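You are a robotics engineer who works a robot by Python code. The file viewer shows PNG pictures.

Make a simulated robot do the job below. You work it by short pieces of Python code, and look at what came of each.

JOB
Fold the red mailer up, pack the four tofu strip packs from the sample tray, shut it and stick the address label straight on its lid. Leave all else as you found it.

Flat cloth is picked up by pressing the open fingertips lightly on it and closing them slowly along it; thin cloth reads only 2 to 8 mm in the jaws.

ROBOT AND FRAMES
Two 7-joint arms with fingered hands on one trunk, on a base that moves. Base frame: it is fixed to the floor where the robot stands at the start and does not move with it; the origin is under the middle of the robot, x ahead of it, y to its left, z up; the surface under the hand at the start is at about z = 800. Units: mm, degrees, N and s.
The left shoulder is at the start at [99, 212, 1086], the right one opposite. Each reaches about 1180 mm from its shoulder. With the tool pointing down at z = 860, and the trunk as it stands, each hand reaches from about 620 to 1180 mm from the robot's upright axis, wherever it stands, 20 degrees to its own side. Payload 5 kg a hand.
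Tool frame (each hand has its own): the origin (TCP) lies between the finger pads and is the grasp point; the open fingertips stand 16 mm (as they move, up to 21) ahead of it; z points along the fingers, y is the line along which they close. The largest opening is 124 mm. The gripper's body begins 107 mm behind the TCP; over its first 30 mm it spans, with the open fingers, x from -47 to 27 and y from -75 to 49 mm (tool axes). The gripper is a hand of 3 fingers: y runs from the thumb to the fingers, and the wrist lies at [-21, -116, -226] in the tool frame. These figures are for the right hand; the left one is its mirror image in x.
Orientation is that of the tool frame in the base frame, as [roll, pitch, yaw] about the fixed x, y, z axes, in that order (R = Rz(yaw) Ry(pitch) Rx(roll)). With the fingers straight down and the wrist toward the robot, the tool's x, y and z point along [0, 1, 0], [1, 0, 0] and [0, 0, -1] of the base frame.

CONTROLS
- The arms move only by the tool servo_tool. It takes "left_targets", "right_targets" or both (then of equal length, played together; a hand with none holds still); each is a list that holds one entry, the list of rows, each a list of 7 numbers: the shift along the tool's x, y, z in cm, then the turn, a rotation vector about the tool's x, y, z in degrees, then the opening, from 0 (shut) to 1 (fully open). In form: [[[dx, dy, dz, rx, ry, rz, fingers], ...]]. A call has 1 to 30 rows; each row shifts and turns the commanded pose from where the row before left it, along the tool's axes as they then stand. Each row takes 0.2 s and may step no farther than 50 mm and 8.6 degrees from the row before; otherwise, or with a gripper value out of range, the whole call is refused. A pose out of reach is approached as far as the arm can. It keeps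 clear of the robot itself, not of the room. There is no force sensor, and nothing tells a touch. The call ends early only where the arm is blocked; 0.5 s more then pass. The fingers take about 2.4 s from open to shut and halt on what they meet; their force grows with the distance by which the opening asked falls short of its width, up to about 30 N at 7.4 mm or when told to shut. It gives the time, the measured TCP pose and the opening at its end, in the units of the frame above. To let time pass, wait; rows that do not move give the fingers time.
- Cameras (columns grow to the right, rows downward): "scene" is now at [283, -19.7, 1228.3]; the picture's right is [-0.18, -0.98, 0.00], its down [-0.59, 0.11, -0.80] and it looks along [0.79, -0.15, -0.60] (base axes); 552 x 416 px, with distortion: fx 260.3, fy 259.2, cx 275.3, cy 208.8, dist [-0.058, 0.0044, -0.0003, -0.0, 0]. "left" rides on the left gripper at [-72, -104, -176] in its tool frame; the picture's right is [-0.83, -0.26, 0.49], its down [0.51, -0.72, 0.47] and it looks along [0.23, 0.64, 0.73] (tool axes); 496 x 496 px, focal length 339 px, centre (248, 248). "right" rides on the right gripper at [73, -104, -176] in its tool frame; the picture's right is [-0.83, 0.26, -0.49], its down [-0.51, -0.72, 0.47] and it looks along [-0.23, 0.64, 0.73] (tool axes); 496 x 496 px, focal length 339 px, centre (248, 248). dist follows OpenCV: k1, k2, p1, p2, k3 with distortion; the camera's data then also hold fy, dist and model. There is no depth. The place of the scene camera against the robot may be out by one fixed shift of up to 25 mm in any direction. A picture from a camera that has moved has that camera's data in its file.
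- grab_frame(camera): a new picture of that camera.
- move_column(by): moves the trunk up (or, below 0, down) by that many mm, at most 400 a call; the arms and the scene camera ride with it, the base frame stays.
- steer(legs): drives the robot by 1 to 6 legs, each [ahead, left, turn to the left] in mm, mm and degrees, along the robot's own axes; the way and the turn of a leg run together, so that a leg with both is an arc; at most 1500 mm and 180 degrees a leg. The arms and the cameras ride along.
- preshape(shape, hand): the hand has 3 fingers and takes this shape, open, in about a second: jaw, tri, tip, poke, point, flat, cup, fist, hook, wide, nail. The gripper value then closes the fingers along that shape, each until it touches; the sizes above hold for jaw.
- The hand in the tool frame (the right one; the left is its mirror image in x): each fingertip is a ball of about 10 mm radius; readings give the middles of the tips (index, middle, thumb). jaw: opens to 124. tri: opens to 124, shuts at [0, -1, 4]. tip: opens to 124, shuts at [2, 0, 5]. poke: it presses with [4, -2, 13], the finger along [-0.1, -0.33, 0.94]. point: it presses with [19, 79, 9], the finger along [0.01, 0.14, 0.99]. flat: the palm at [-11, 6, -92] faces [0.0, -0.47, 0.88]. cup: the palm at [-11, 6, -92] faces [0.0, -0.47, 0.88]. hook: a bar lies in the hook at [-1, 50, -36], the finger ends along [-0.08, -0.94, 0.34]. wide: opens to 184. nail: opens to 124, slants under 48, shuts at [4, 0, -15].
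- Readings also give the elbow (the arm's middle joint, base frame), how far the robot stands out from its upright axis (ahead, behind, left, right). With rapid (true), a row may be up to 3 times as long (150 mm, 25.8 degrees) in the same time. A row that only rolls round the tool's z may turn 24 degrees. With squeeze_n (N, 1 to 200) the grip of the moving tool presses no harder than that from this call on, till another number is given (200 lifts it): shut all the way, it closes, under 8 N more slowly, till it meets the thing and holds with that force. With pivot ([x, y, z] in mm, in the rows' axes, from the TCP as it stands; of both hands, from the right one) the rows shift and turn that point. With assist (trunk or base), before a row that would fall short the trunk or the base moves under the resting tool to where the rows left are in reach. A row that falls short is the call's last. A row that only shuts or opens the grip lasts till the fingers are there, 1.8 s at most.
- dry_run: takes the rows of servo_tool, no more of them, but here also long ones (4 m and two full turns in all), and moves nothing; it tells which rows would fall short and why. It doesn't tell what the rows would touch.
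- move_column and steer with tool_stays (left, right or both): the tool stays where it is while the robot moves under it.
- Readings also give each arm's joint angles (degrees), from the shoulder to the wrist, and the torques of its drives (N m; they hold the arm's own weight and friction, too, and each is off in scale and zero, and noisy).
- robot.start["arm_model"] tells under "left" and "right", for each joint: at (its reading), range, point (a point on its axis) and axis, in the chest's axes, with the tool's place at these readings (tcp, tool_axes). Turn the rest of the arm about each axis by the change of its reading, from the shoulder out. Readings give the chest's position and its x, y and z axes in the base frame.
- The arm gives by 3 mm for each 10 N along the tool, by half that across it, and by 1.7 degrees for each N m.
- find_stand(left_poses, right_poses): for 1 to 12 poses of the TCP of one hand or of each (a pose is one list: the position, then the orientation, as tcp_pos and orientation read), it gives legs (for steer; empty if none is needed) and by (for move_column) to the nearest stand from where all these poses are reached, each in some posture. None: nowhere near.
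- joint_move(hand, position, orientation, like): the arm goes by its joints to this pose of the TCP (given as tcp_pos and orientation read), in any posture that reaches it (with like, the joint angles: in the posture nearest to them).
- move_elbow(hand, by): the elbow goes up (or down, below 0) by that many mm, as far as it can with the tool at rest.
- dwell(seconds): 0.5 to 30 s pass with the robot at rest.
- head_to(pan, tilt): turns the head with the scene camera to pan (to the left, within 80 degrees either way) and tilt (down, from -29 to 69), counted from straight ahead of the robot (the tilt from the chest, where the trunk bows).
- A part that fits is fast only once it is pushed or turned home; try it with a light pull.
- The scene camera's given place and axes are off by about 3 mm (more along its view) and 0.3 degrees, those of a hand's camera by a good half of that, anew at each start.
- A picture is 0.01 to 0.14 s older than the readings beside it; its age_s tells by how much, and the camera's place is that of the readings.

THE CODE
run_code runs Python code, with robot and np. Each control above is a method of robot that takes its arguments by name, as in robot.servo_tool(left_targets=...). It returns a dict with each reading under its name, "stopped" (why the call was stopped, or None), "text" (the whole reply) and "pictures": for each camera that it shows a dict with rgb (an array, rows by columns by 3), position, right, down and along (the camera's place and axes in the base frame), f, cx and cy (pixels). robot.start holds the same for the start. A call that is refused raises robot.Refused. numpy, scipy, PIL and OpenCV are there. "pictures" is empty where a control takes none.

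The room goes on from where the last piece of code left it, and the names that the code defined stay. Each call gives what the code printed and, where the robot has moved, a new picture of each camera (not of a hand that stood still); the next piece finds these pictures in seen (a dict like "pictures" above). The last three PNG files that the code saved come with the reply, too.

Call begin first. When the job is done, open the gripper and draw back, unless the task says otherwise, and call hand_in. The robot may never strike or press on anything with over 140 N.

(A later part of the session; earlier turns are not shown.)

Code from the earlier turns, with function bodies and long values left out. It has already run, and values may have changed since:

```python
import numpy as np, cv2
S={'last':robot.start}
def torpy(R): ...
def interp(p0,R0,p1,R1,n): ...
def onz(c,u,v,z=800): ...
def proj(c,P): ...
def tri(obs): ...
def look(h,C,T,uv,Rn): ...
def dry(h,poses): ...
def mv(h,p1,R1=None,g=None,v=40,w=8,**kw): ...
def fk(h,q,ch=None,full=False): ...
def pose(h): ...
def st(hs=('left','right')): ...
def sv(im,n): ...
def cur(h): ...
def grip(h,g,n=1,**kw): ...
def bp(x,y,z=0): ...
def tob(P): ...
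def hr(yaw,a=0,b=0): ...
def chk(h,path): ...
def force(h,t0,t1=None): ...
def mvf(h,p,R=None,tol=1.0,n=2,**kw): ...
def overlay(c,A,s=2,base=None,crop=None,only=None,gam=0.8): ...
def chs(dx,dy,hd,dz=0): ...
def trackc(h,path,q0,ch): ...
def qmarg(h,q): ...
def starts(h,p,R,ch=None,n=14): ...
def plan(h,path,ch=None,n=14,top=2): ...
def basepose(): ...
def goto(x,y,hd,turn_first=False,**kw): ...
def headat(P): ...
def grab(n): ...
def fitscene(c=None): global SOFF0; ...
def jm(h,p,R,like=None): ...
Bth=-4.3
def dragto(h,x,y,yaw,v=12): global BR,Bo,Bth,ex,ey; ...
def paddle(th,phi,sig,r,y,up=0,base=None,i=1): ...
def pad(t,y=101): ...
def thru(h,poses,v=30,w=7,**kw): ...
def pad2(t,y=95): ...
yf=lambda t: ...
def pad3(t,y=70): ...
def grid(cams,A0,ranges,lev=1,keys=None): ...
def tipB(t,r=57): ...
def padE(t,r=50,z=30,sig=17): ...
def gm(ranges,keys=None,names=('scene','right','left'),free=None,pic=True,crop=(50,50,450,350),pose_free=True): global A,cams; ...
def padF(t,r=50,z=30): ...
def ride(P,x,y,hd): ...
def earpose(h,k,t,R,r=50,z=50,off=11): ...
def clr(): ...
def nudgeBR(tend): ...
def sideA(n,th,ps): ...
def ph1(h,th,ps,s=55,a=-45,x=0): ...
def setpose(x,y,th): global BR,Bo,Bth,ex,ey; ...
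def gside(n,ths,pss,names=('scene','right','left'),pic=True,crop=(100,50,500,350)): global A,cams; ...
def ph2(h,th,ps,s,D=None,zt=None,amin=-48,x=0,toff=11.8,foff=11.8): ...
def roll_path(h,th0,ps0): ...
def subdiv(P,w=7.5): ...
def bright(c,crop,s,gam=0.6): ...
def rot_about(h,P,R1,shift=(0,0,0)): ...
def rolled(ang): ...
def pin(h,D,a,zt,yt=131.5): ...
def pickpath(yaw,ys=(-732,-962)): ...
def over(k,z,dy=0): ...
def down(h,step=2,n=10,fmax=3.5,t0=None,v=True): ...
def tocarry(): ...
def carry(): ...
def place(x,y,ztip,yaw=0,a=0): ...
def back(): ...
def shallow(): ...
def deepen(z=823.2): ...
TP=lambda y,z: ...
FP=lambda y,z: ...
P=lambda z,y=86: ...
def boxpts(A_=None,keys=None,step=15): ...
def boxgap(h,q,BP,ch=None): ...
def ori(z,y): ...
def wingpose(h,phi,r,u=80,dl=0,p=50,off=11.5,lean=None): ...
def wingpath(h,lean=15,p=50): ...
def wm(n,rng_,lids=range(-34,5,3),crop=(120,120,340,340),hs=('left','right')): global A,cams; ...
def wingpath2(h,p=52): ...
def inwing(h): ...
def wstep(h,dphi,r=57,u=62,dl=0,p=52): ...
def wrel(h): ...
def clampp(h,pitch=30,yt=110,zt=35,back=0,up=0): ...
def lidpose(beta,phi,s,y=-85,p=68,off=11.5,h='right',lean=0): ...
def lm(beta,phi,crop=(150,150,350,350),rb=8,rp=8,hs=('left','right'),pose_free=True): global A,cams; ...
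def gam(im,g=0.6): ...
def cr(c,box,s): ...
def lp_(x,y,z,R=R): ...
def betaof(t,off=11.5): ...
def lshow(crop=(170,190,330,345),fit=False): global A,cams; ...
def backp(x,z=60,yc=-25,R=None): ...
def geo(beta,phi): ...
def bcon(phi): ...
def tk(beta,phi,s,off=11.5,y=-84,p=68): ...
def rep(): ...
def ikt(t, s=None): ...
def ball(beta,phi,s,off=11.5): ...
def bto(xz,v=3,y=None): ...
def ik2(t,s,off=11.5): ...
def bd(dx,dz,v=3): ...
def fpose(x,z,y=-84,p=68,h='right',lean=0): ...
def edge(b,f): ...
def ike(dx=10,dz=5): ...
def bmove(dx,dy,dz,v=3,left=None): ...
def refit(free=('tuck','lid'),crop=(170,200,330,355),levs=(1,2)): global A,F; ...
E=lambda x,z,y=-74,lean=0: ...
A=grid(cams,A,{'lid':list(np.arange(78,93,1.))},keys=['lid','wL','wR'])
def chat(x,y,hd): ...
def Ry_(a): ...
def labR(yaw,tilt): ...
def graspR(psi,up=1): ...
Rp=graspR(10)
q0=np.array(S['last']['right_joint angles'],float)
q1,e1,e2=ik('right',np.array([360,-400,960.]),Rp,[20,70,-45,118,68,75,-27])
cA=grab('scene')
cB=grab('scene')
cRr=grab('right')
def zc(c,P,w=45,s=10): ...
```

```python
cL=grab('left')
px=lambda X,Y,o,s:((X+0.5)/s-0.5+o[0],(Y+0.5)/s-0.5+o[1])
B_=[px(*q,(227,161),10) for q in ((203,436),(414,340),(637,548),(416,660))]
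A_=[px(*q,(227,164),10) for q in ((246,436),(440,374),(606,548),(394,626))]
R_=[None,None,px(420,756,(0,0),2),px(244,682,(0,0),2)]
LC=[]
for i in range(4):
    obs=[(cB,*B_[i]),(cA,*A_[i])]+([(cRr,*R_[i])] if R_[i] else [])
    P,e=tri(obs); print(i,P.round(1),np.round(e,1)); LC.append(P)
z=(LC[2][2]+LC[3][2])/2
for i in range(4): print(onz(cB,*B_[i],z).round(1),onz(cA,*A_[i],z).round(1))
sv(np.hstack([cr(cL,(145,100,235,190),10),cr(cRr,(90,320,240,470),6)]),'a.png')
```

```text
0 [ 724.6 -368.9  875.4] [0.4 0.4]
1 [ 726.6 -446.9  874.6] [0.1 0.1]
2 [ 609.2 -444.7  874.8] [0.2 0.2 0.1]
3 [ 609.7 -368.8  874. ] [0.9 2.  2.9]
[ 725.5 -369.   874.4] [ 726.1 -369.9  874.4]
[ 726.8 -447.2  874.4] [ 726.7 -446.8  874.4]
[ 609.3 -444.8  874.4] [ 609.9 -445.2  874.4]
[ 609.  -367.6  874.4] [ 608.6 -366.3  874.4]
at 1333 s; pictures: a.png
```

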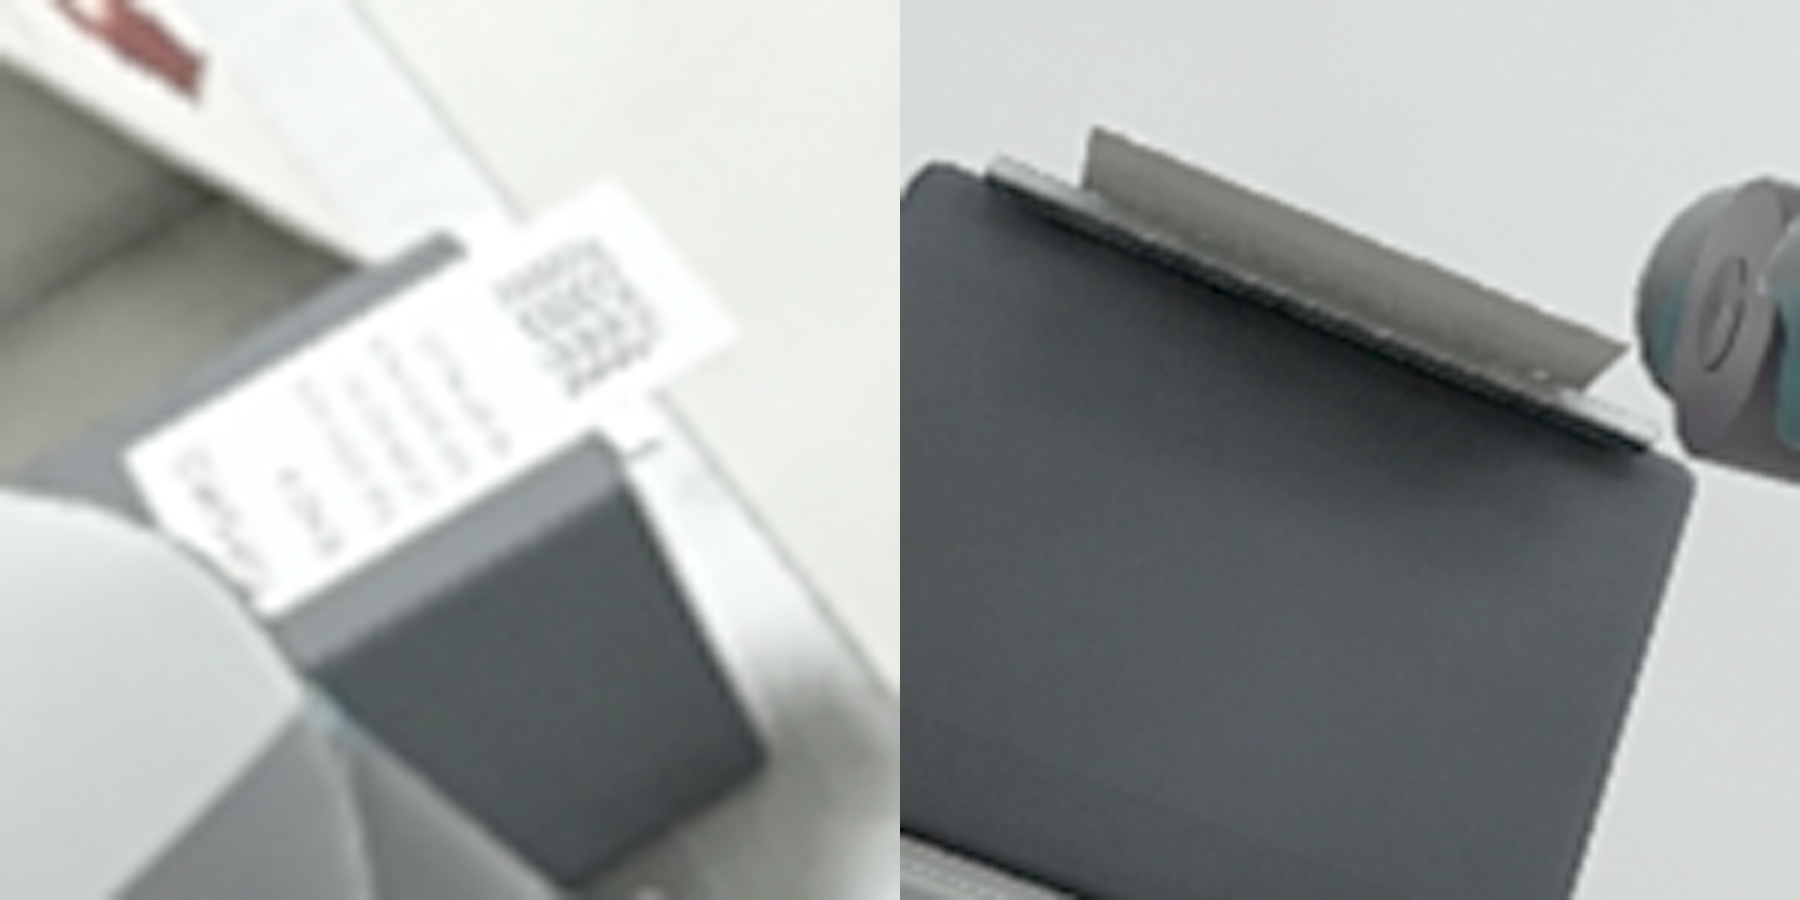

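```python
L_=[None,px(122,456,(145,100),10),px(614,176,(145,100),10),px(743,328,(145,100),10)]
R_=[None,None,px(1630-900,347,(90,320),6),px(1094-900,125,(90,320),6)]
for i in range(1,4):
    obs=[(cB,*B_[i]),(cL,*L_[i])]+([(cRr,*R_[i])] if R_[i] else [])
    P,e=tri(obs); print(i,P.round(1),np.round(e,1))
    if R_[i]: print('  hands only',np.round(tri(obs[1:])[0],1))
for nm,q in (('bar left',(997-900,157)),('bar right',(1665-900,430)),('label/bar left',(1083-900,188)),('label/bar right',(1583-900,392))):
    print(nm,onz(cRr,*px(*q,(90,320),6),874).round(1))
print('bar scene',onz(cB,*px(1236-900,618,(227,161),10),873).round(1),'left cam',onz(cL,*px(660,440,(145,100),10),873).round(1))
print('body corners',[onz(cB,*px(x-900,y,(227,161),10),873).round() for x,y in ((1005,422),(1200,615),(1520,465),(1315,288))])
```

```text
1 [ 725.8 -446.7  877.4] [1.7 1.7]
2 [ 610.3 -445.9  876.1] [2.3 2.5 0.3]
  hands only [ 611.6 -446.6  877.2]
3 [ 610.3 -370.4  876.3] [3.6 3.4 1. ]
  hands only [ 611.4 -371.9  877.5]
bar left [ 631.4 -359.9  874. ]
bar right [ 631.2 -457.8  874. ]
label/bar left [ 629.7 -372.   874. ]
label/bar right [ 629.4 -444.9  874. ]
bar scene [ 637.  -359.5  873. ] left cam [ 635.7 -363.2  873. ]
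body corners [array([ 750., -349.,  873.]), array([ 644., -352.,  873.]), array([ 642., -464.,  873.]), array([ 751., -464.,  873.])]
at 1333 s; pictures: none, as the robot has not moved
```

```python
Rg=graspR(-0.8); Pg=np.array([616.5,-405,876.5])
print(dry('right',[(Pg-Rg[:,2]*40,Rg),(Pg,Rg)]))
chk('right',[(Pg-Rg[:,2]*40,Rg),(Pg,Rg)])
grip('right',0.25)
mvf('right',Pg-Rg[:,2]*45,Rg,v=15,w=3); mvf('right',Pg-Rg[:,2]*8,Rg,v=6,tol=0.8)
st(['right'])
cB2=grab('scene'); cRr=grab('right'); cL=grab('left')
sv(np.hstack([zc(cB2,[630,-410,876]),zc(cL,[630,-410,876])]),'a.png')
sv(cr(cRr,(120,200,370,450),4),'b.png')
```

```text
every row is in reach
right fingertips at the last pose, as now bent (base frame): [[581.0, -230.0, 908.0], [576.0, -253.0, 908.0], [579.0, -238.0, 845.0]]
right err 0.0 {'table': 45, 'disp': 19, 'card': 192} gap 508 [30, 59, -48, 106, 77, 75, -39]
right [ 609.6 -405.4  874.8] [90.   0.2 89.5] w 29.6 jaw q [29, 60, -48, 106, 77, 75, -39] el [  80. -662.  979.] tips [[614.8, -398.0, 900.5], [614.1, -421.2, 900.1], [614.2, -405.9, 848.3]]
t 1343.0 stopped None
crop origin 231 171 scale 10
crop origin 159 85 scale 10
at 1344 s; pictures: scene, right, a.png, b.png
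```

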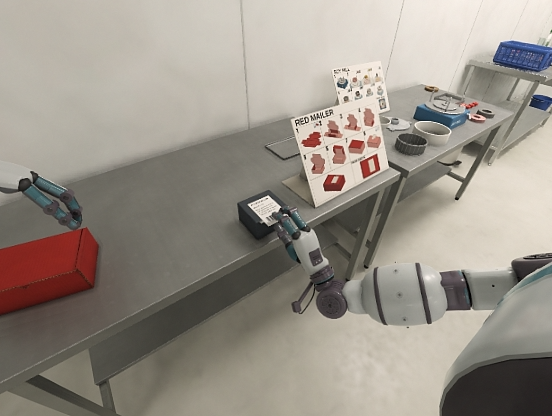

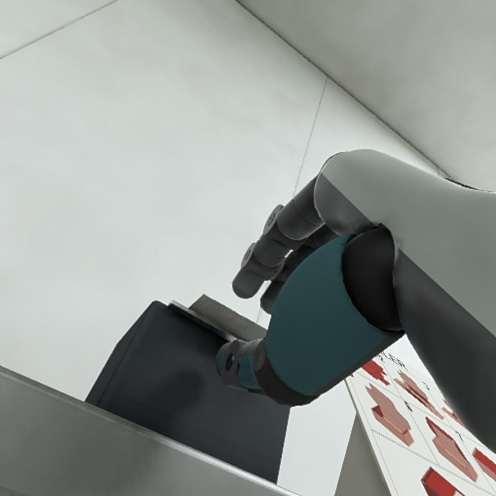

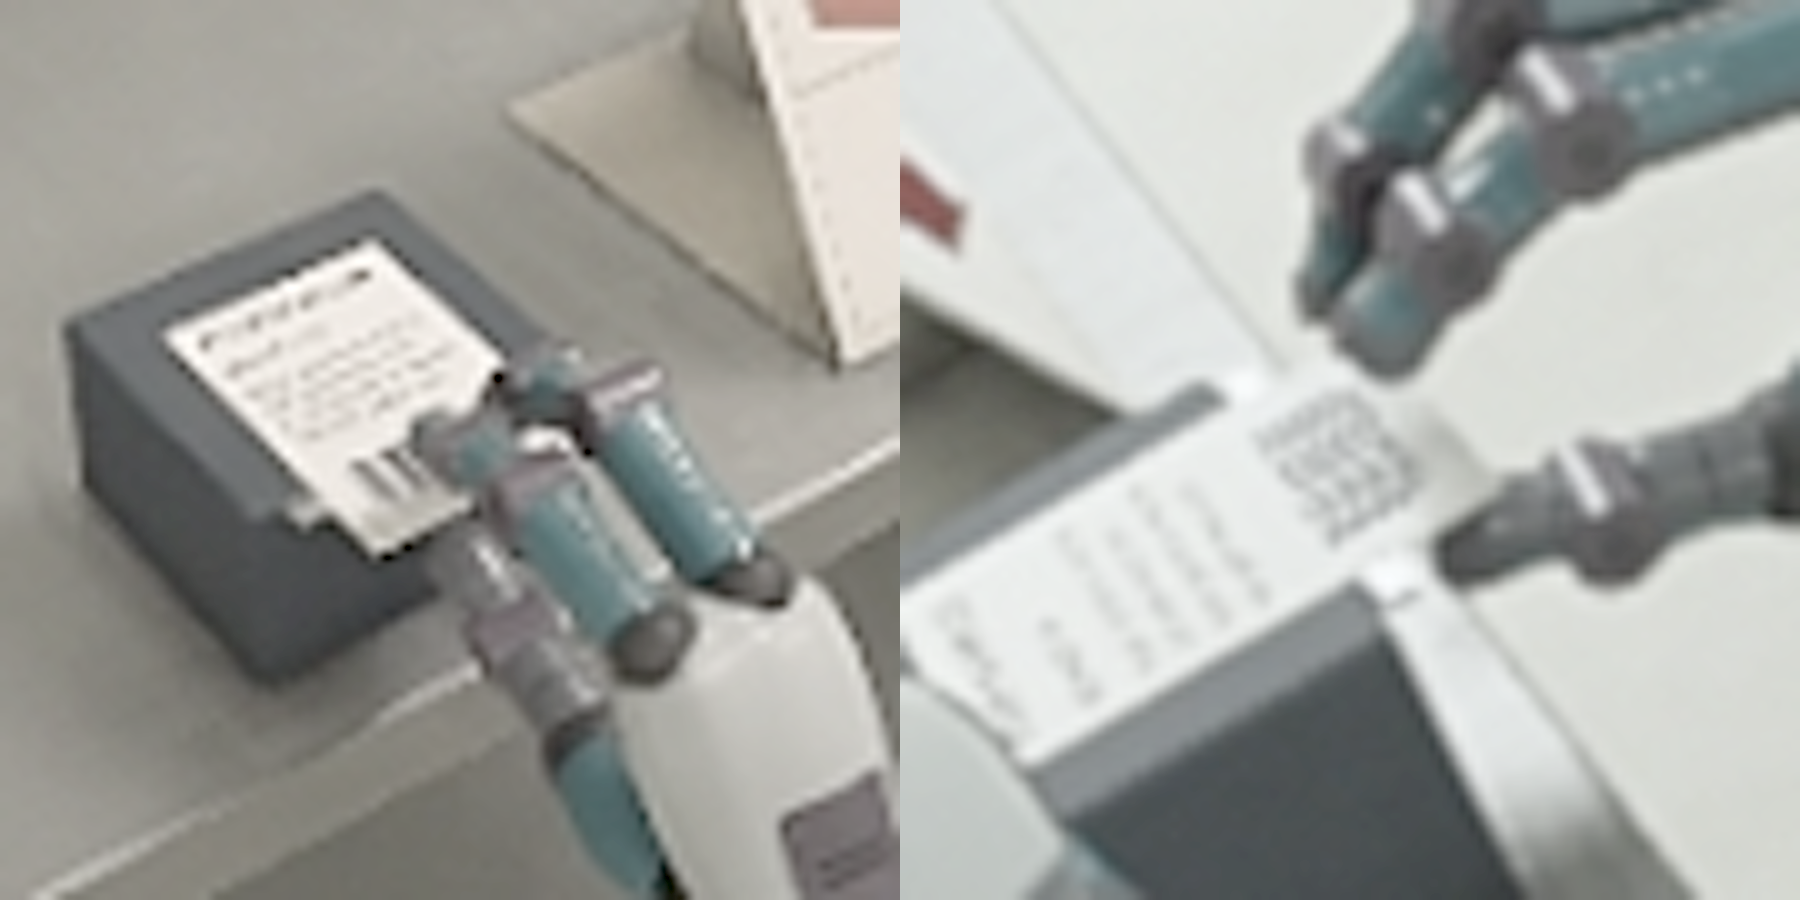

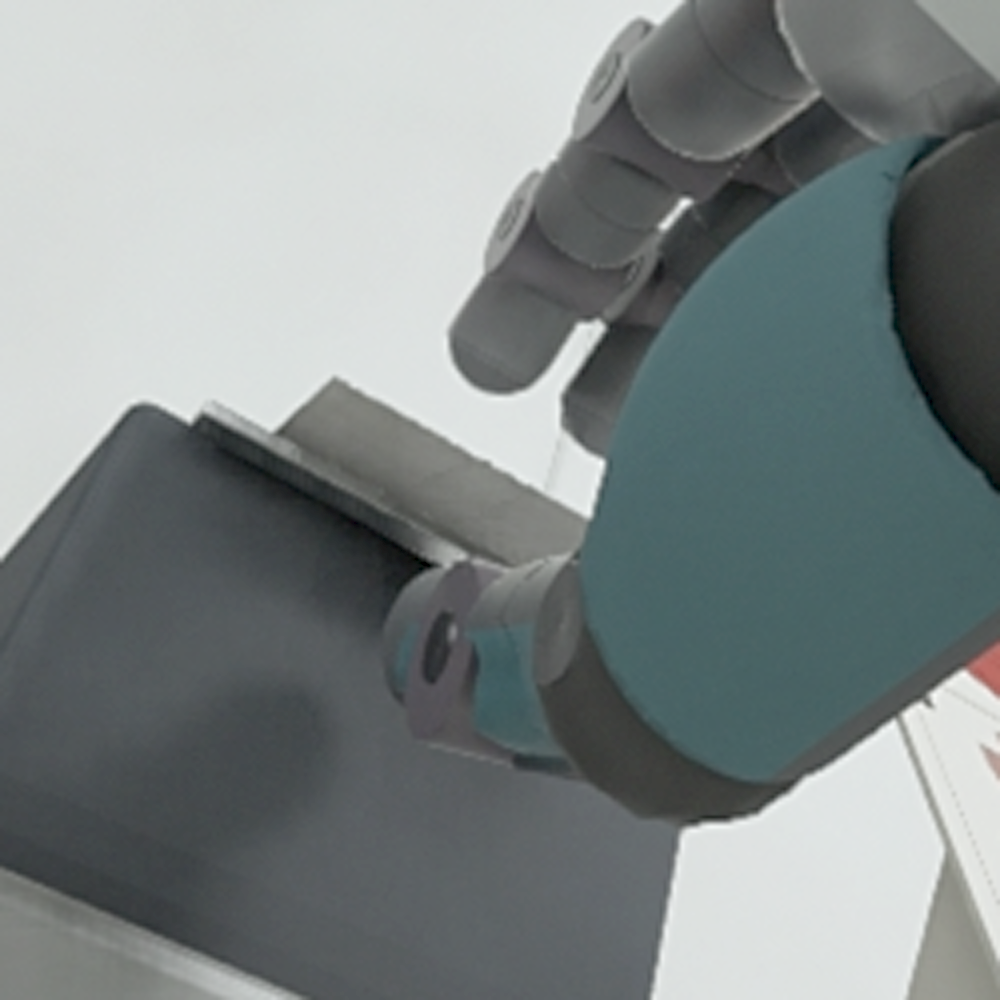

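```python
print('corner',onz(cRr,*px(333,378,(120,200),4),876).round(1),'bar',onz(cRr,*px(211,401,(120,200),4),876).round(1))
print(tri([(cRr,*px(333,378,(120,200),4)),(cB2,*px(378,557,(231,171),10)),(cL,*L_[3])]))
mvf('right',Pg+[0,0,0],Rg,v=3,tol=1.0); st(['right'])
tR=np.array(S['last']['right_joint torques'])
grip('right',0.06,n=2,squeeze_n=20); st(['right'])
grip('right',0.0,n=4); st(['right']); print(force('right',tR).round(1))
cB2=grab('scene'); cRr=grab('right'); cL=grab('left')
sv(np.hstack([zc(cB2,[630,-410,876]),zc(cL,[630,-410,876])]),'a.png')
sv(cr(cRr,(120,200,370,450),4),'b.png')
```

```text
corner [ 616.  -372.1  876. ] bar [ 641.5 -360.7  876. ]
(array([ 611.14532465, -371.1625469 ,  875.24325111]), [1.8067915570755477, 2.7591739663077814, 3.8201819152880723])
right [ 616.2 -405.   875.7] [90.   0.1 89.4] w 29.6 jaw q [30, 59, -48, 106, 77, 74, -39] el [  86. -660.  977.] tips [[621.4, -397.7, 901.4], [620.6, -420.9, 900.9], [620.8, -405.5, 849.2]]
t 1346.4 stopped None
right [ 616.1 -405.1  875.7] [90.   0.  89.4] w 5.9 jaw q [30, 59, -48, 106, 77, 74, -39] el [  84. -658.  976.] tips [[620.4, -397.3, 887.2], [620.8, -421.3, 888.0], [619.1, -405.3, 865.0]]
t 1348.3 stopped None
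right [ 616.1 -405.1  875.7] [90.   0.1 89.6] w 0.0 jaw q [30, 59, -48, 106, 77, 74, -39] el [  84. -658.  976.] tips [[621.5, -397.8, 883.2], [620.4, -419.7, 884.6], [619.3, -405.4, 868.7]]
t 1349.6 stopped None
[0.  0.5 0. ]
crop origin 231 171 scale 10
crop origin 159 85 scale 10
at 1350 s; pictures: scene, right, a.png, b.png
```

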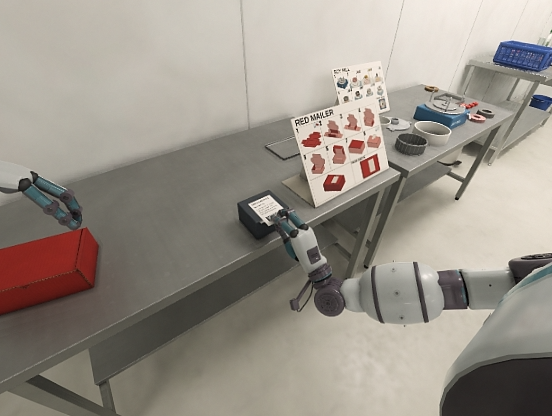

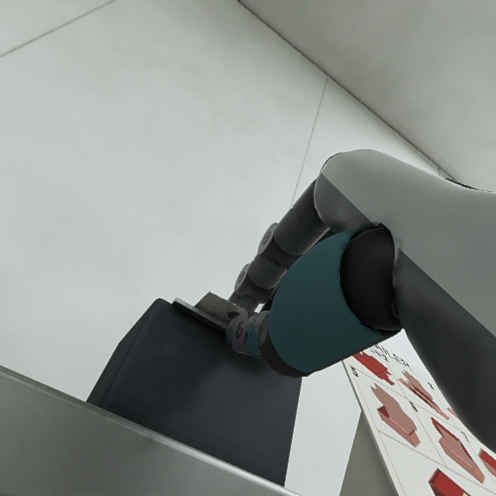

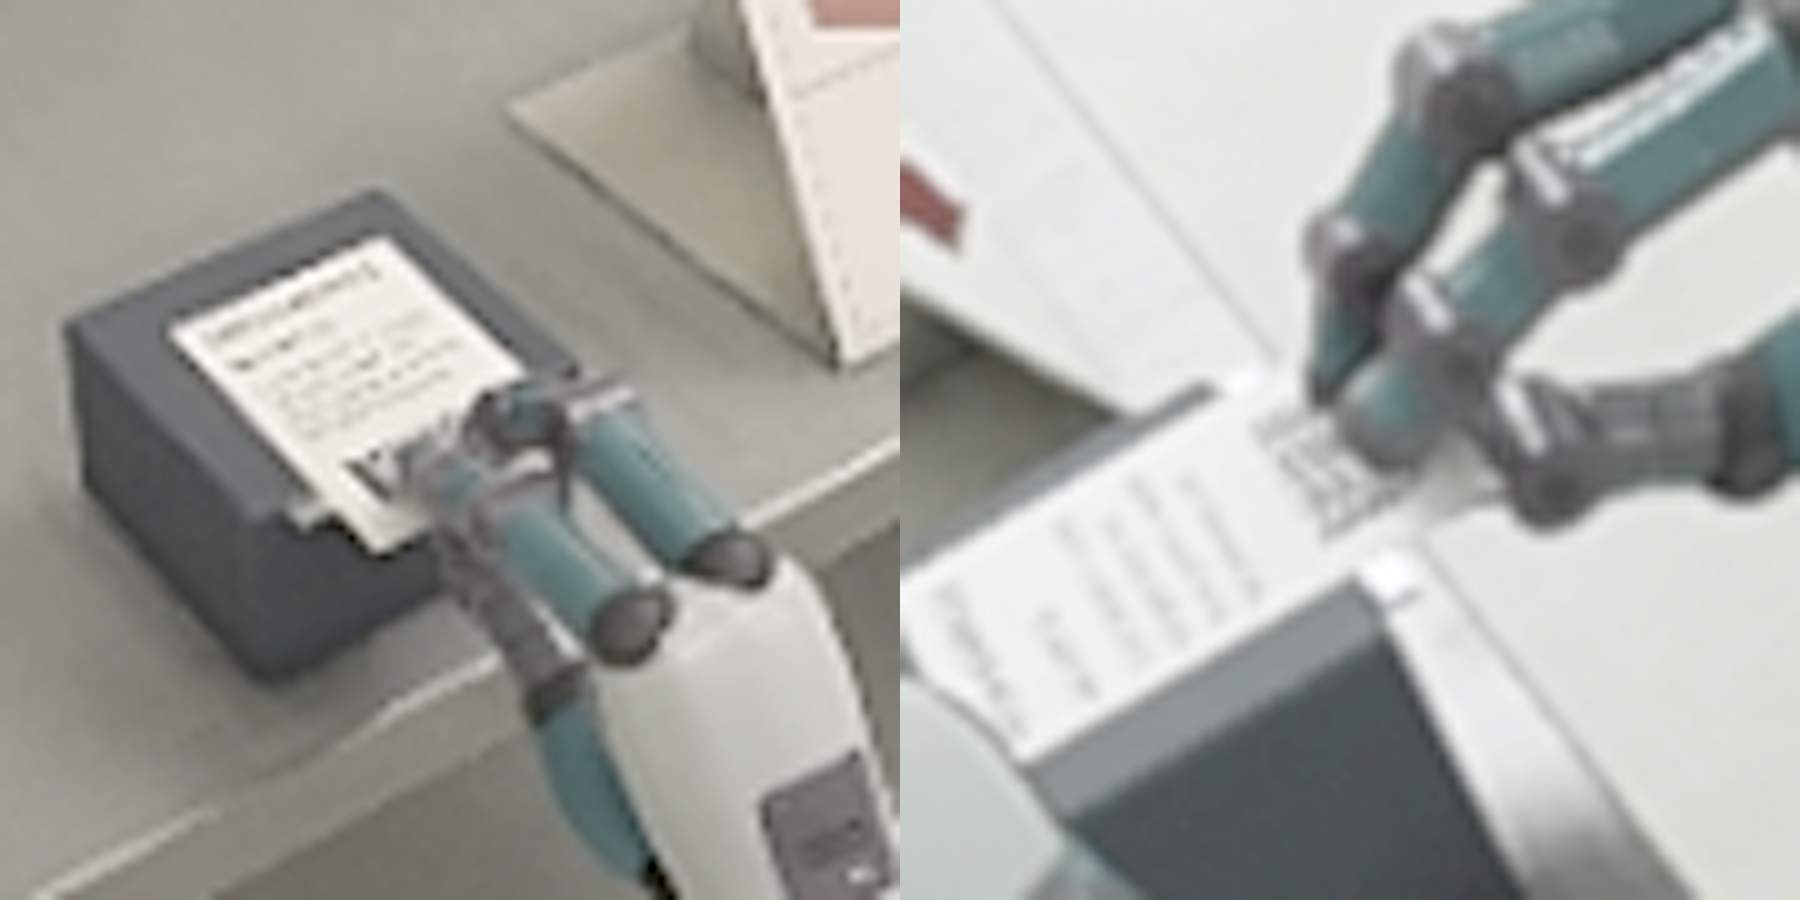

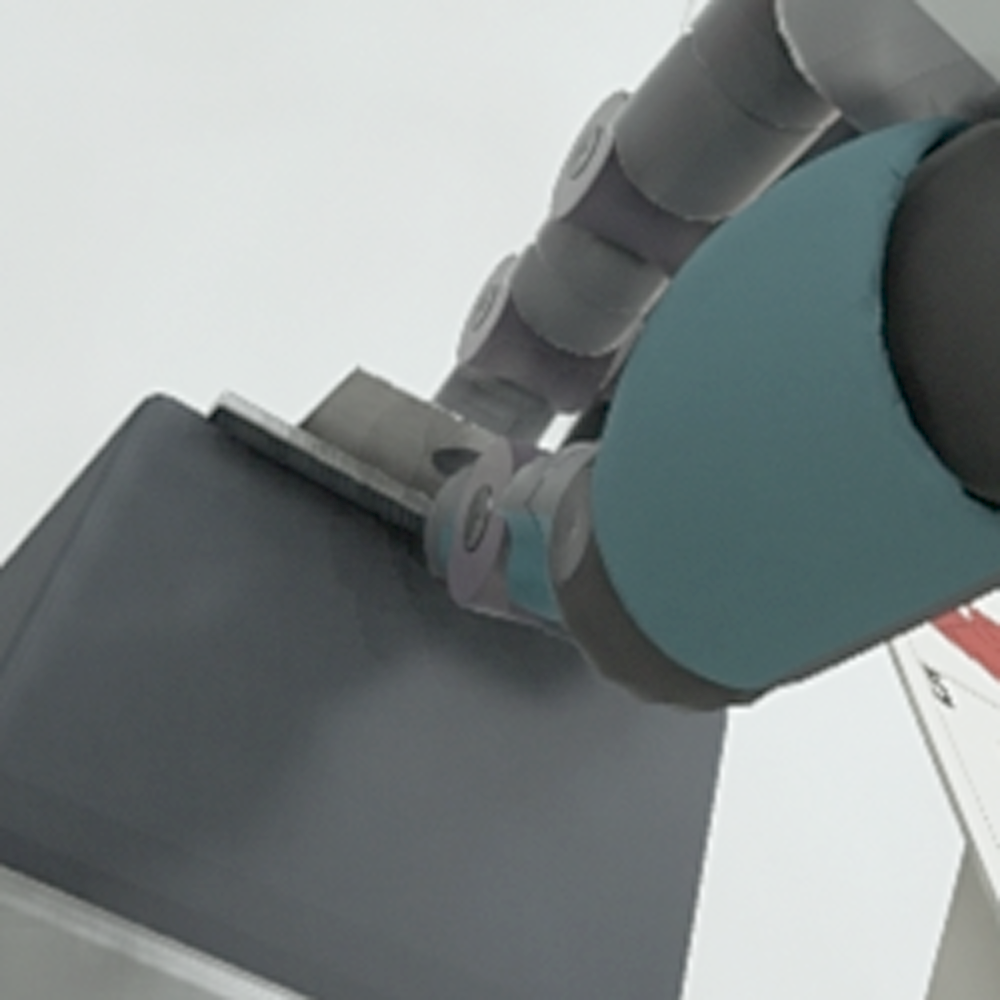

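```python
p,R=cur('right')
for d in ((-4,0,3),(-10,0,8),(-20,0,18)):
    mv('right',p+np.array(d,float),R,v=2); print(pose('right')[0].round(1),force('right',tR).round(1),S['last']['right_gripper_width'])
cB2=grab('scene'); cRr=grab('right'); cL=grab('left')
sv(np.hstack([zc(cB2,[630,-410,876]),zc(cL,[630,-410,876])]),'a.png')
sv(cr(cRr,(120,200,370,450),4),'b.png')
```

```text
[ 612.8 -405.7  877.8] [0.6 0.3 0.2] 0.0
[ 605.5 -405.8  882.4] [ 2.1  0.  -0.4] 0.0
[ 597.4 -405.7  893.3] [1.7 0.7 0.2] 0.0
crop origin 231 171 scale 10
crop origin 159 85 scale 10
at 1357 s; pictures: scene, right, a.png, b.png
```

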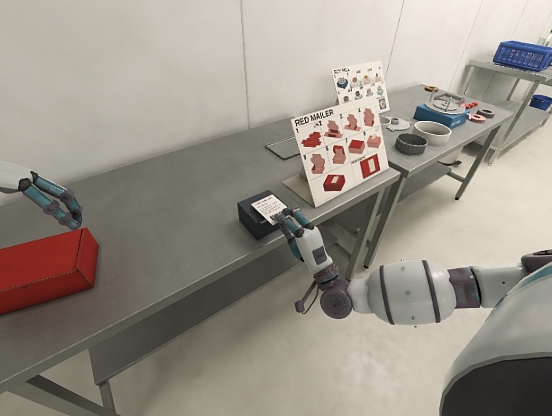

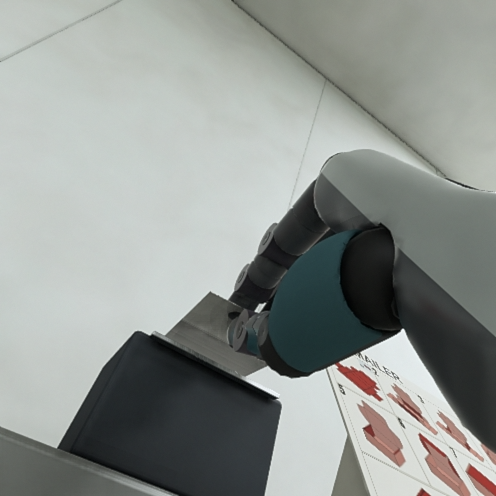

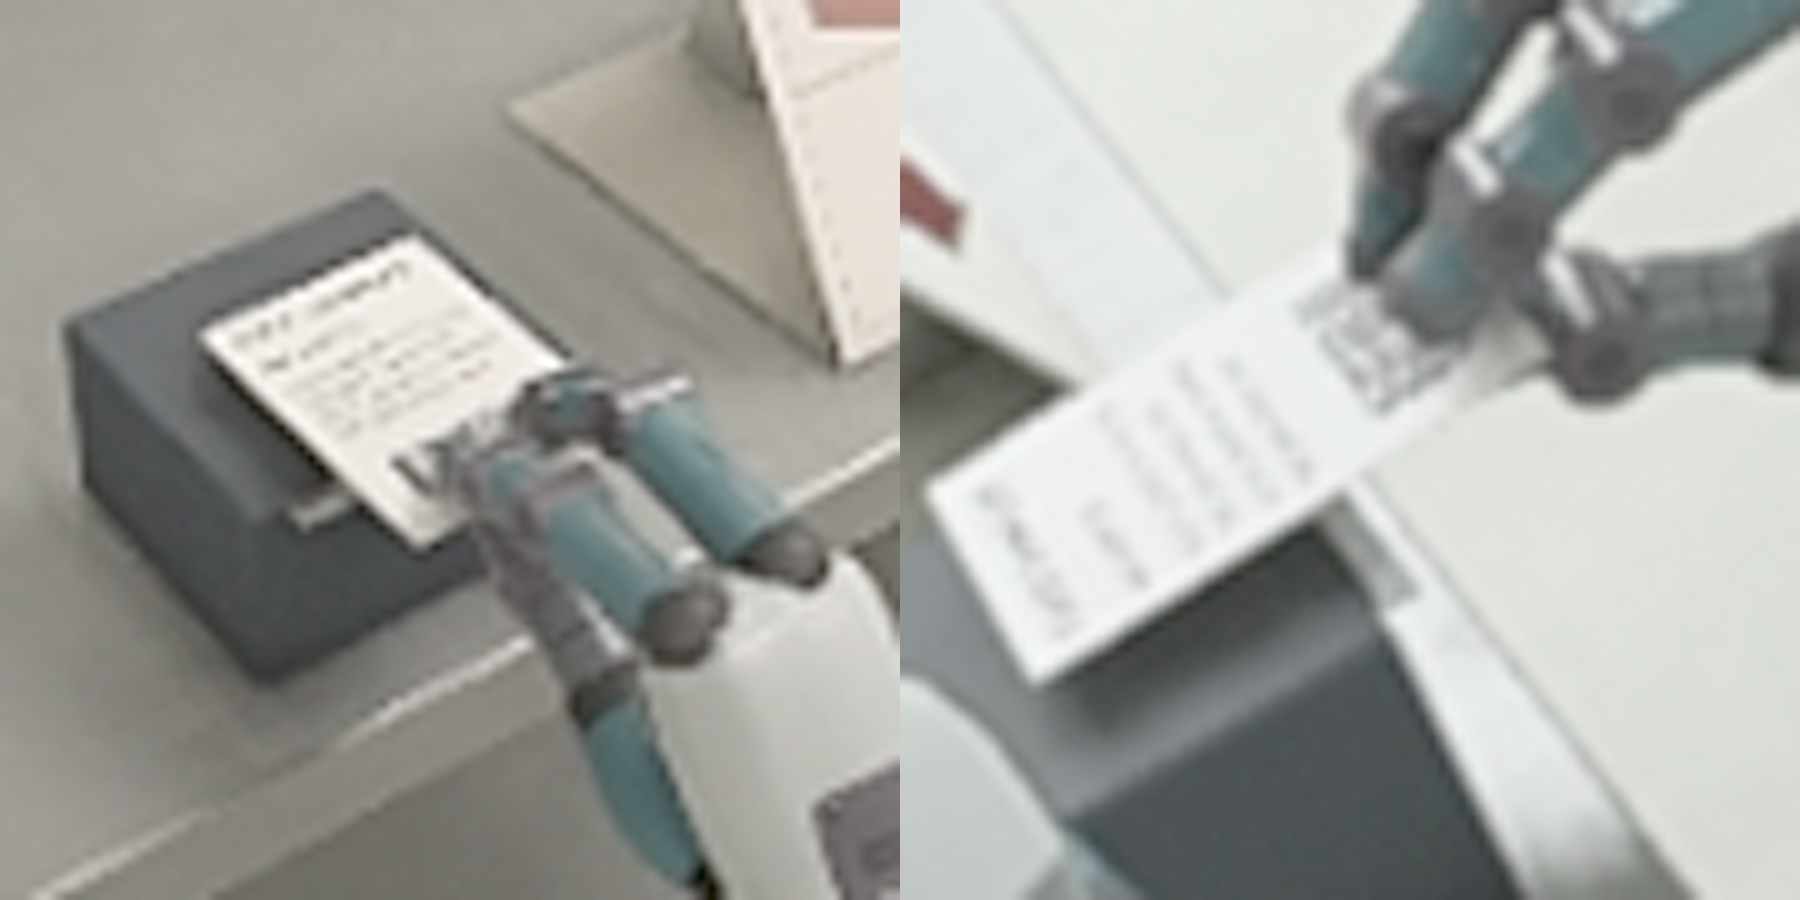

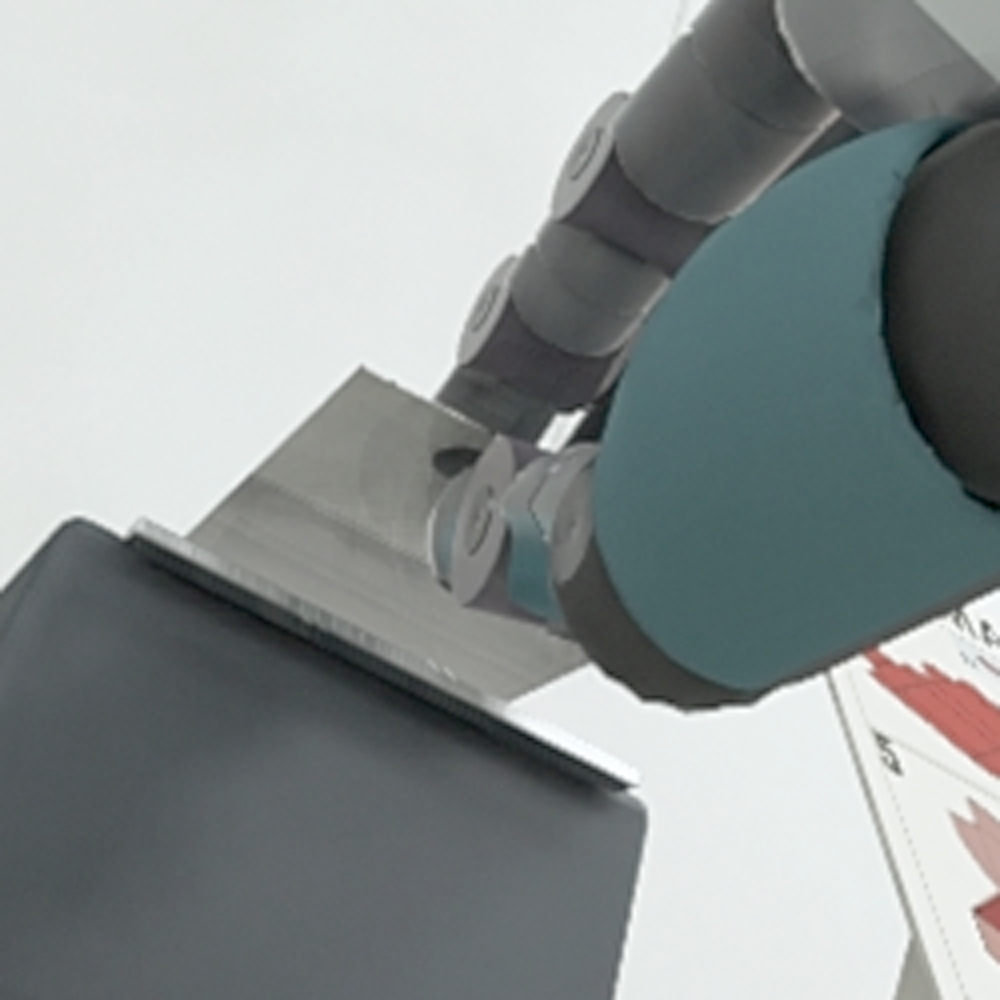

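```python
mv('right',np.array([555,-400,985.]),Rg,v=15)
pL,RL=look('left',bp(-10,130,330),bp(0,-16,78),(385,250),hr(-90))
print(tob(pL).round(),torpy(RL).round())
pl,Rl=cur('left')
LPth=[(pl+[60,180,20],Rl),(pL,RL)]
chk('left',LPth)
thru('left',LPth,v=30); mvf('left',pL,RL)
Rq=labR(Bth,10)@graspR(0)
path=[(np.array([600,-150,1000.]),labR(-5,5)@graspR(0)),(bp(-190,-13,170),Rq)]
pp=[];a=cur('right')
for e in path+[(bp(-50,-13,140),labR(Bth,20)@graspR(0)),(bp(-48,-13,113),labR(Bth,20)@graspR(0))]: pp+=interp(a[0],a[1],e[0],e[1],4); a=e
chk('right',pp); print(dry('right',path+[(bp(-50,-13,140),labR(Bth,20)@graspR(0)),(bp(-48,-13,113),labR(Bth,20)@graspR(0))]))
headat(bp(0,0,78)); st()
```

```text
[ 88.  30. 164.] [179.  -6.  -9.]
left err 0.1 {'table': 209, 'disp': 478, 'card': 676} gap 500 [109, 18, -61, 19, 101, -92, -101]
right err 0.1 {'table': 48, 'disp': 80, 'card': 277} gap 107 [55, -13, -53, 72, 91, 66, -92]
every row is in reach
right fingertips at the last pose, as now bent (base frame): [[906.0, 297.0, 918.0], [897.0, 276.0, 920.0], [897.0, 292.0, 904.0]]
left [942.3 199.8 966.4] [179.2  -6.6  -9.3] w 117.8 jaw q [109, 17, -59, 16, 99, -93, -103] el [ 516.  269. 1204.] tips [[922.7, 130.5, 962.6], [945.3, 125.9, 963.8], [953.4, 270.4, 962.6]]
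right [ 557.3 -399.8  985. ] [90.   0.1 89.4] w 0.0 jaw q [24, 71, -44, 124, 84, 77, -47] el [  62. -710. 1068.] tips [[561.7, -392.2, 991.5], [562.1, -416.2, 993.9], [560.1, -401.0, 976.4]]
t 1368.9 stopped None
at 1369 s; pictures: scene, right, left
```

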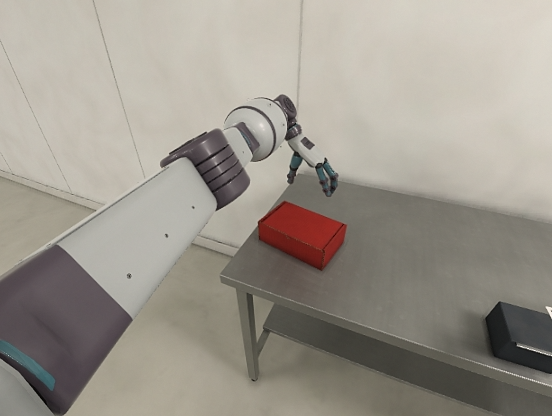

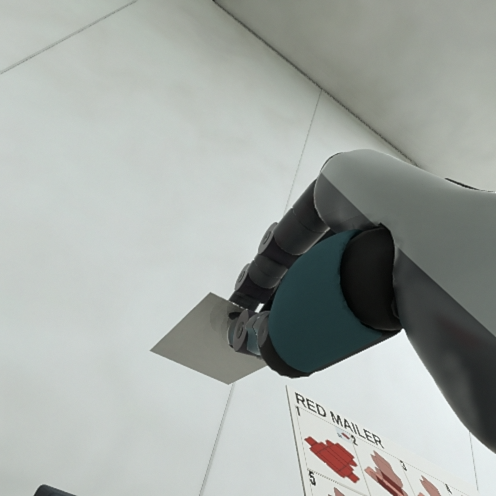

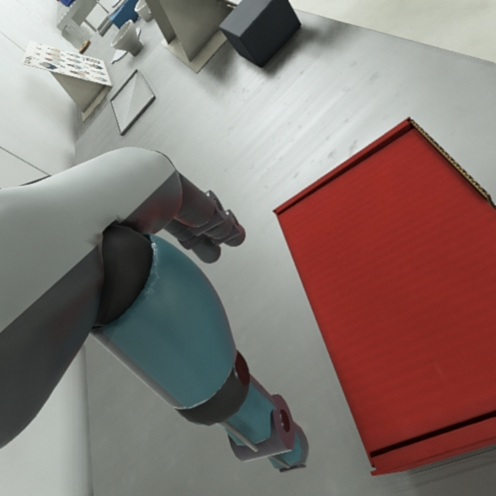

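```python
goto(100,50,0)
mvf('left',pL,RL,v=30)
path=[(np.array([650,-50,1000.]),labR(-6,6)@graspR(0)),(bp(-150,-13,165),labR(Bth,12)@graspR(0))]
more=[(bp(-50,-13,140),labR(Bth,20)@graspR(0)),(bp(-48,-13,113),labR(Bth,20)@graspR(0))]
pp=[];a=cur('right')
for e in path+more: pp+=interp(a[0],a[1],e[0],e[1],4); a=e
chk('right',pp); print(dry('right',path+more))
thru('right',path,v=22,w=4); st(); clr()
headat(bp(-20,0,90))
cams=[grab(n) for n in ('right','left','scene')]
sv(np.hstack([overlay(c,A,1.8,only=['lid','F','L','R','sL','sR']) for c in cams[:2]]),'a.png')
sv(zc(cams[2],bp(-20,0,90),80,6),'b.png')
```

```text
base [101.3  49.2  -0.4] None
right err 0.0 {'table': 48, 'disp': 63, 'card': 279} gap 159 [42, 0, -55, 99, 91, 67, -101]
every row is in reach
right fingertips at the last pose, as now bent (base frame): [[908.0, 302.0, 918.0], [897.0, 279.0, 920.0], [897.0, 296.0, 906.0]]
left [941.4 199.3 965.8] [179.4  -6.3  -9.4] w 117.8 jaw q [95, 34, -57, 72, 99, -83, -70] el [ 566.  504. 1110.] tips [[921.7, 130.0, 961.8], [944.3, 125.4, 962.9], [952.6, 269.9, 962.3]]
right [701.4 210.6 967.1] [102.3   0.   77.1] w 0.0 jaw q [38, 1, -63, 107, 81, 72, -105] el [ 276. -140.  781.] tips [[708.5, 218.2, 972.2], [703.7, 194.3, 974.7], [702.1, 210.6, 957.8]]
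t 1382.6 stopped None
{'left': {'table': 209, 'disp': 530, 'card': 746}, 'right': {'table': 104, 'disp': 311, 'card': 513}}
crop origin 186 124 scale 6
at 1385 s; pictures: scene, right, a.png, b.png
```

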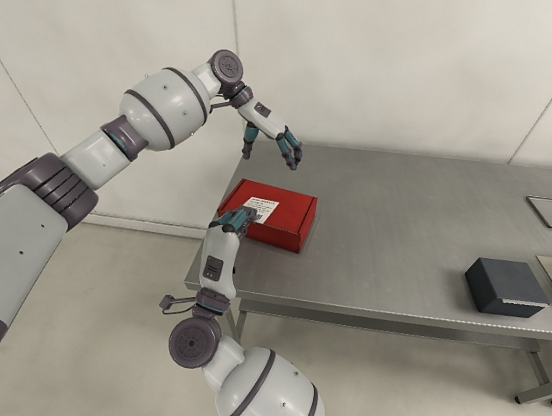

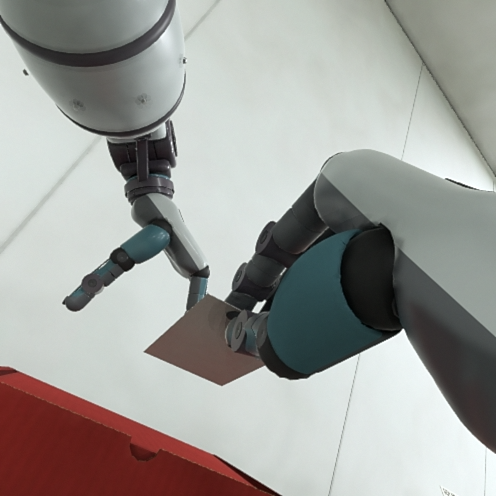

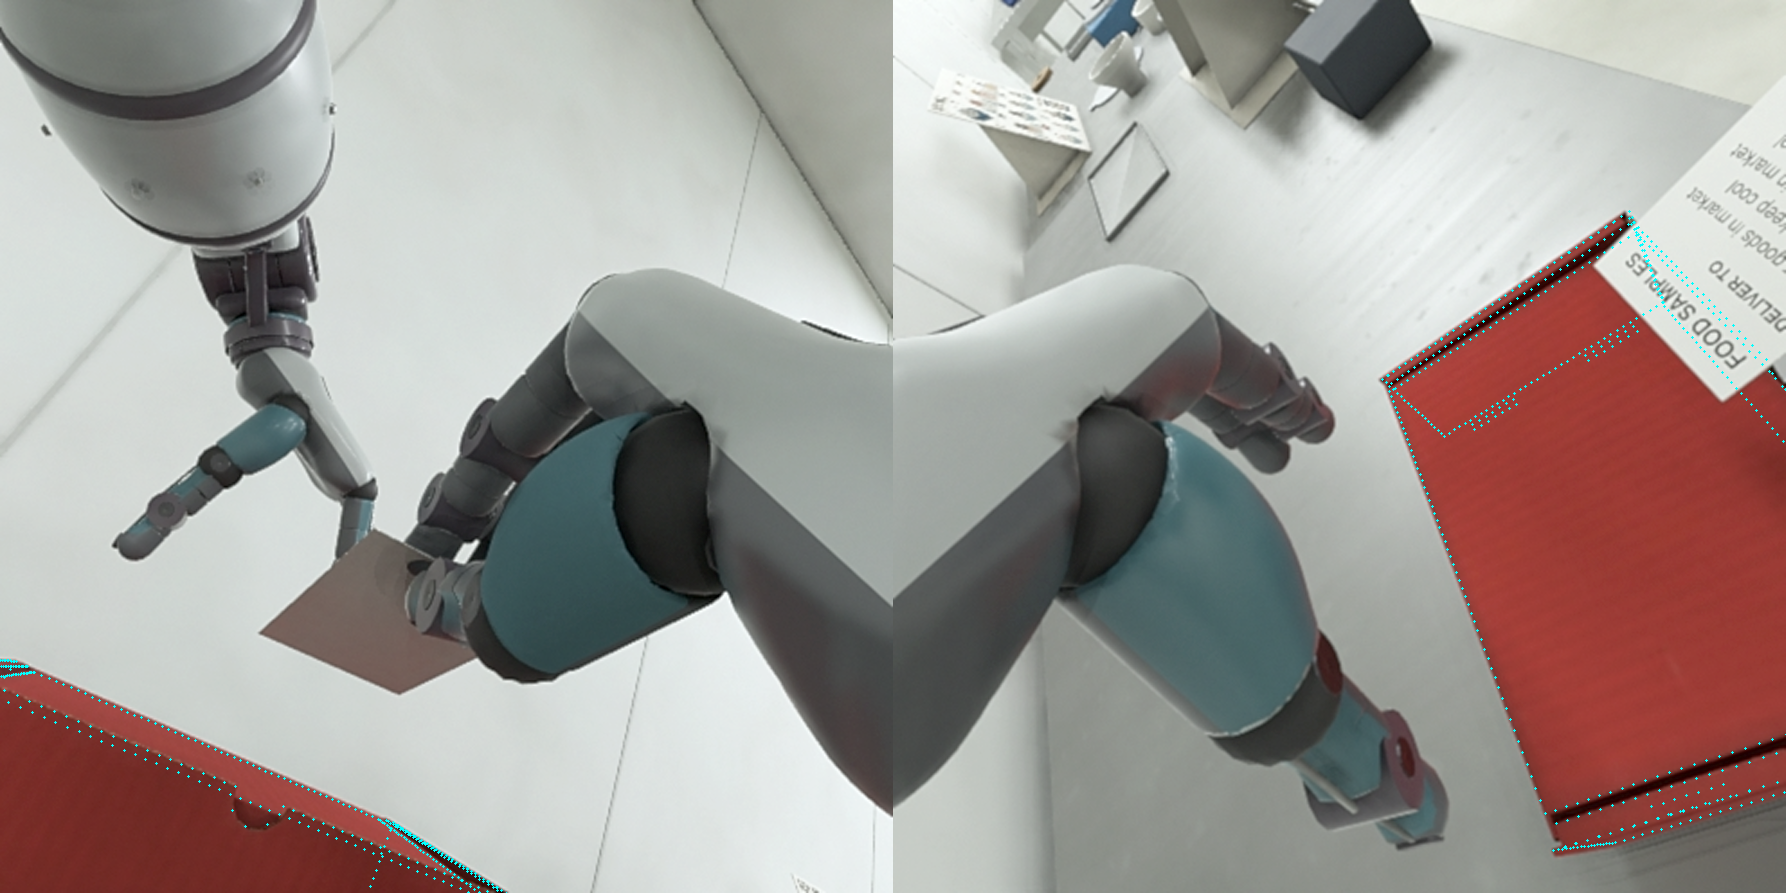

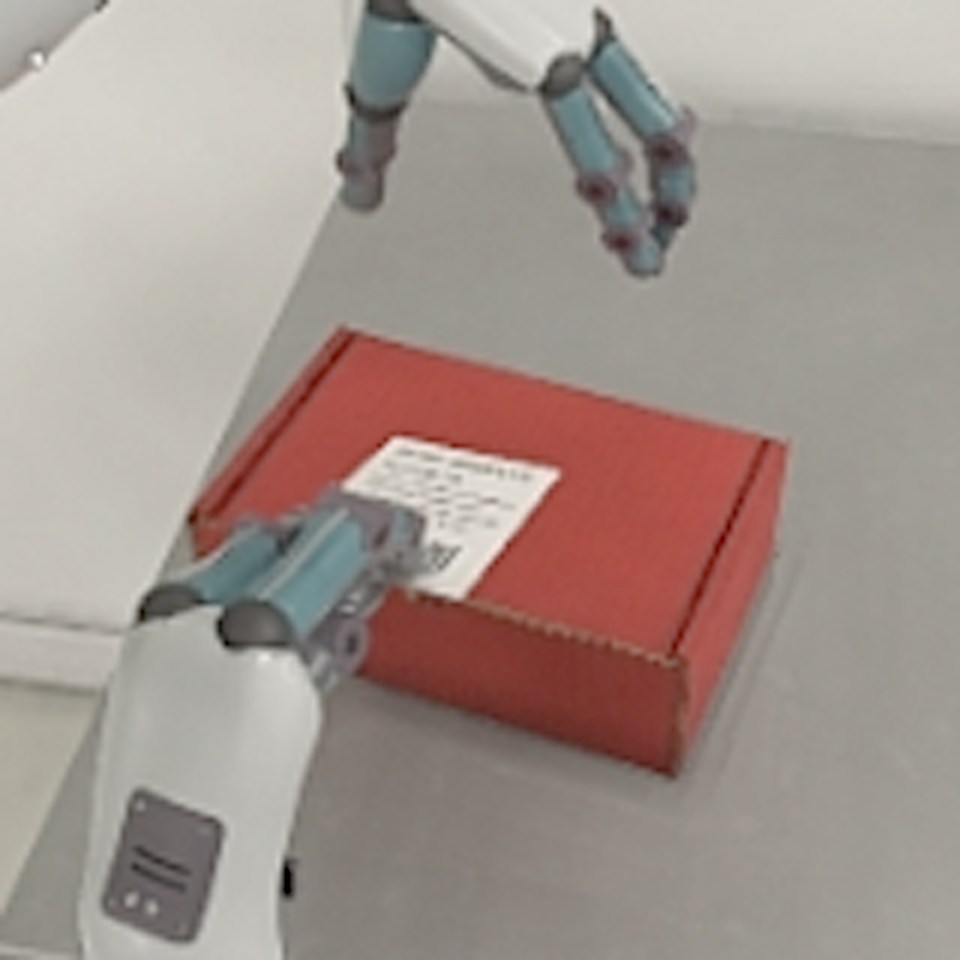

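```python
Rq=labR(Bth,20)@graspR(0)
thru('right',[(bp(-90,-13,155),labR(Bth,17)@graspR(0)),(bp(-51,-13,136),Rq)],v=12,w=3); mvf('right',bp(-51,-13,136),Rq)
st(); clr()
cams=[grab(n) for n in ('right','left','scene')]
sv(np.hstack([cr(cams[0],(60,240,310,490),3.6),cr(cams[1],(246,90,496,340),3.6)]),'a.png')
sv(zc(cams[2],bp(-10,0,90),60,8),'b.png')
```

```text
left [940.7 201.2 966.3] [179.6  -6.6  -9.3] w 117.8 jaw q [95, 35, -57, 72, 99, -83, -70] el [ 563.  506. 1108.] tips [[921.1, 131.8, 962.0], [943.7, 127.3, 963.2], [951.7, 271.8, 963.0]]
right [796.4 188.5 937.5] [109.9   0.3  76.7] w 0.0 jaw q [42, 0, -55, 101, 92, 67, -105] el [ 313. -132.  787.] tips [[804.2, 196.0, 941.8], [799.5, 172.0, 944.4], [795.9, 188.8, 928.2]]
t 1390.9 stopped None
{'left': {'table': 210, 'disp': 530, 'card': 747}, 'right': {'table': 69, 'disp': 281, 'card': 494}}
crop origin 207 142 scale 8
at 1392 s; pictures: scene, right, a.png, b.png
```

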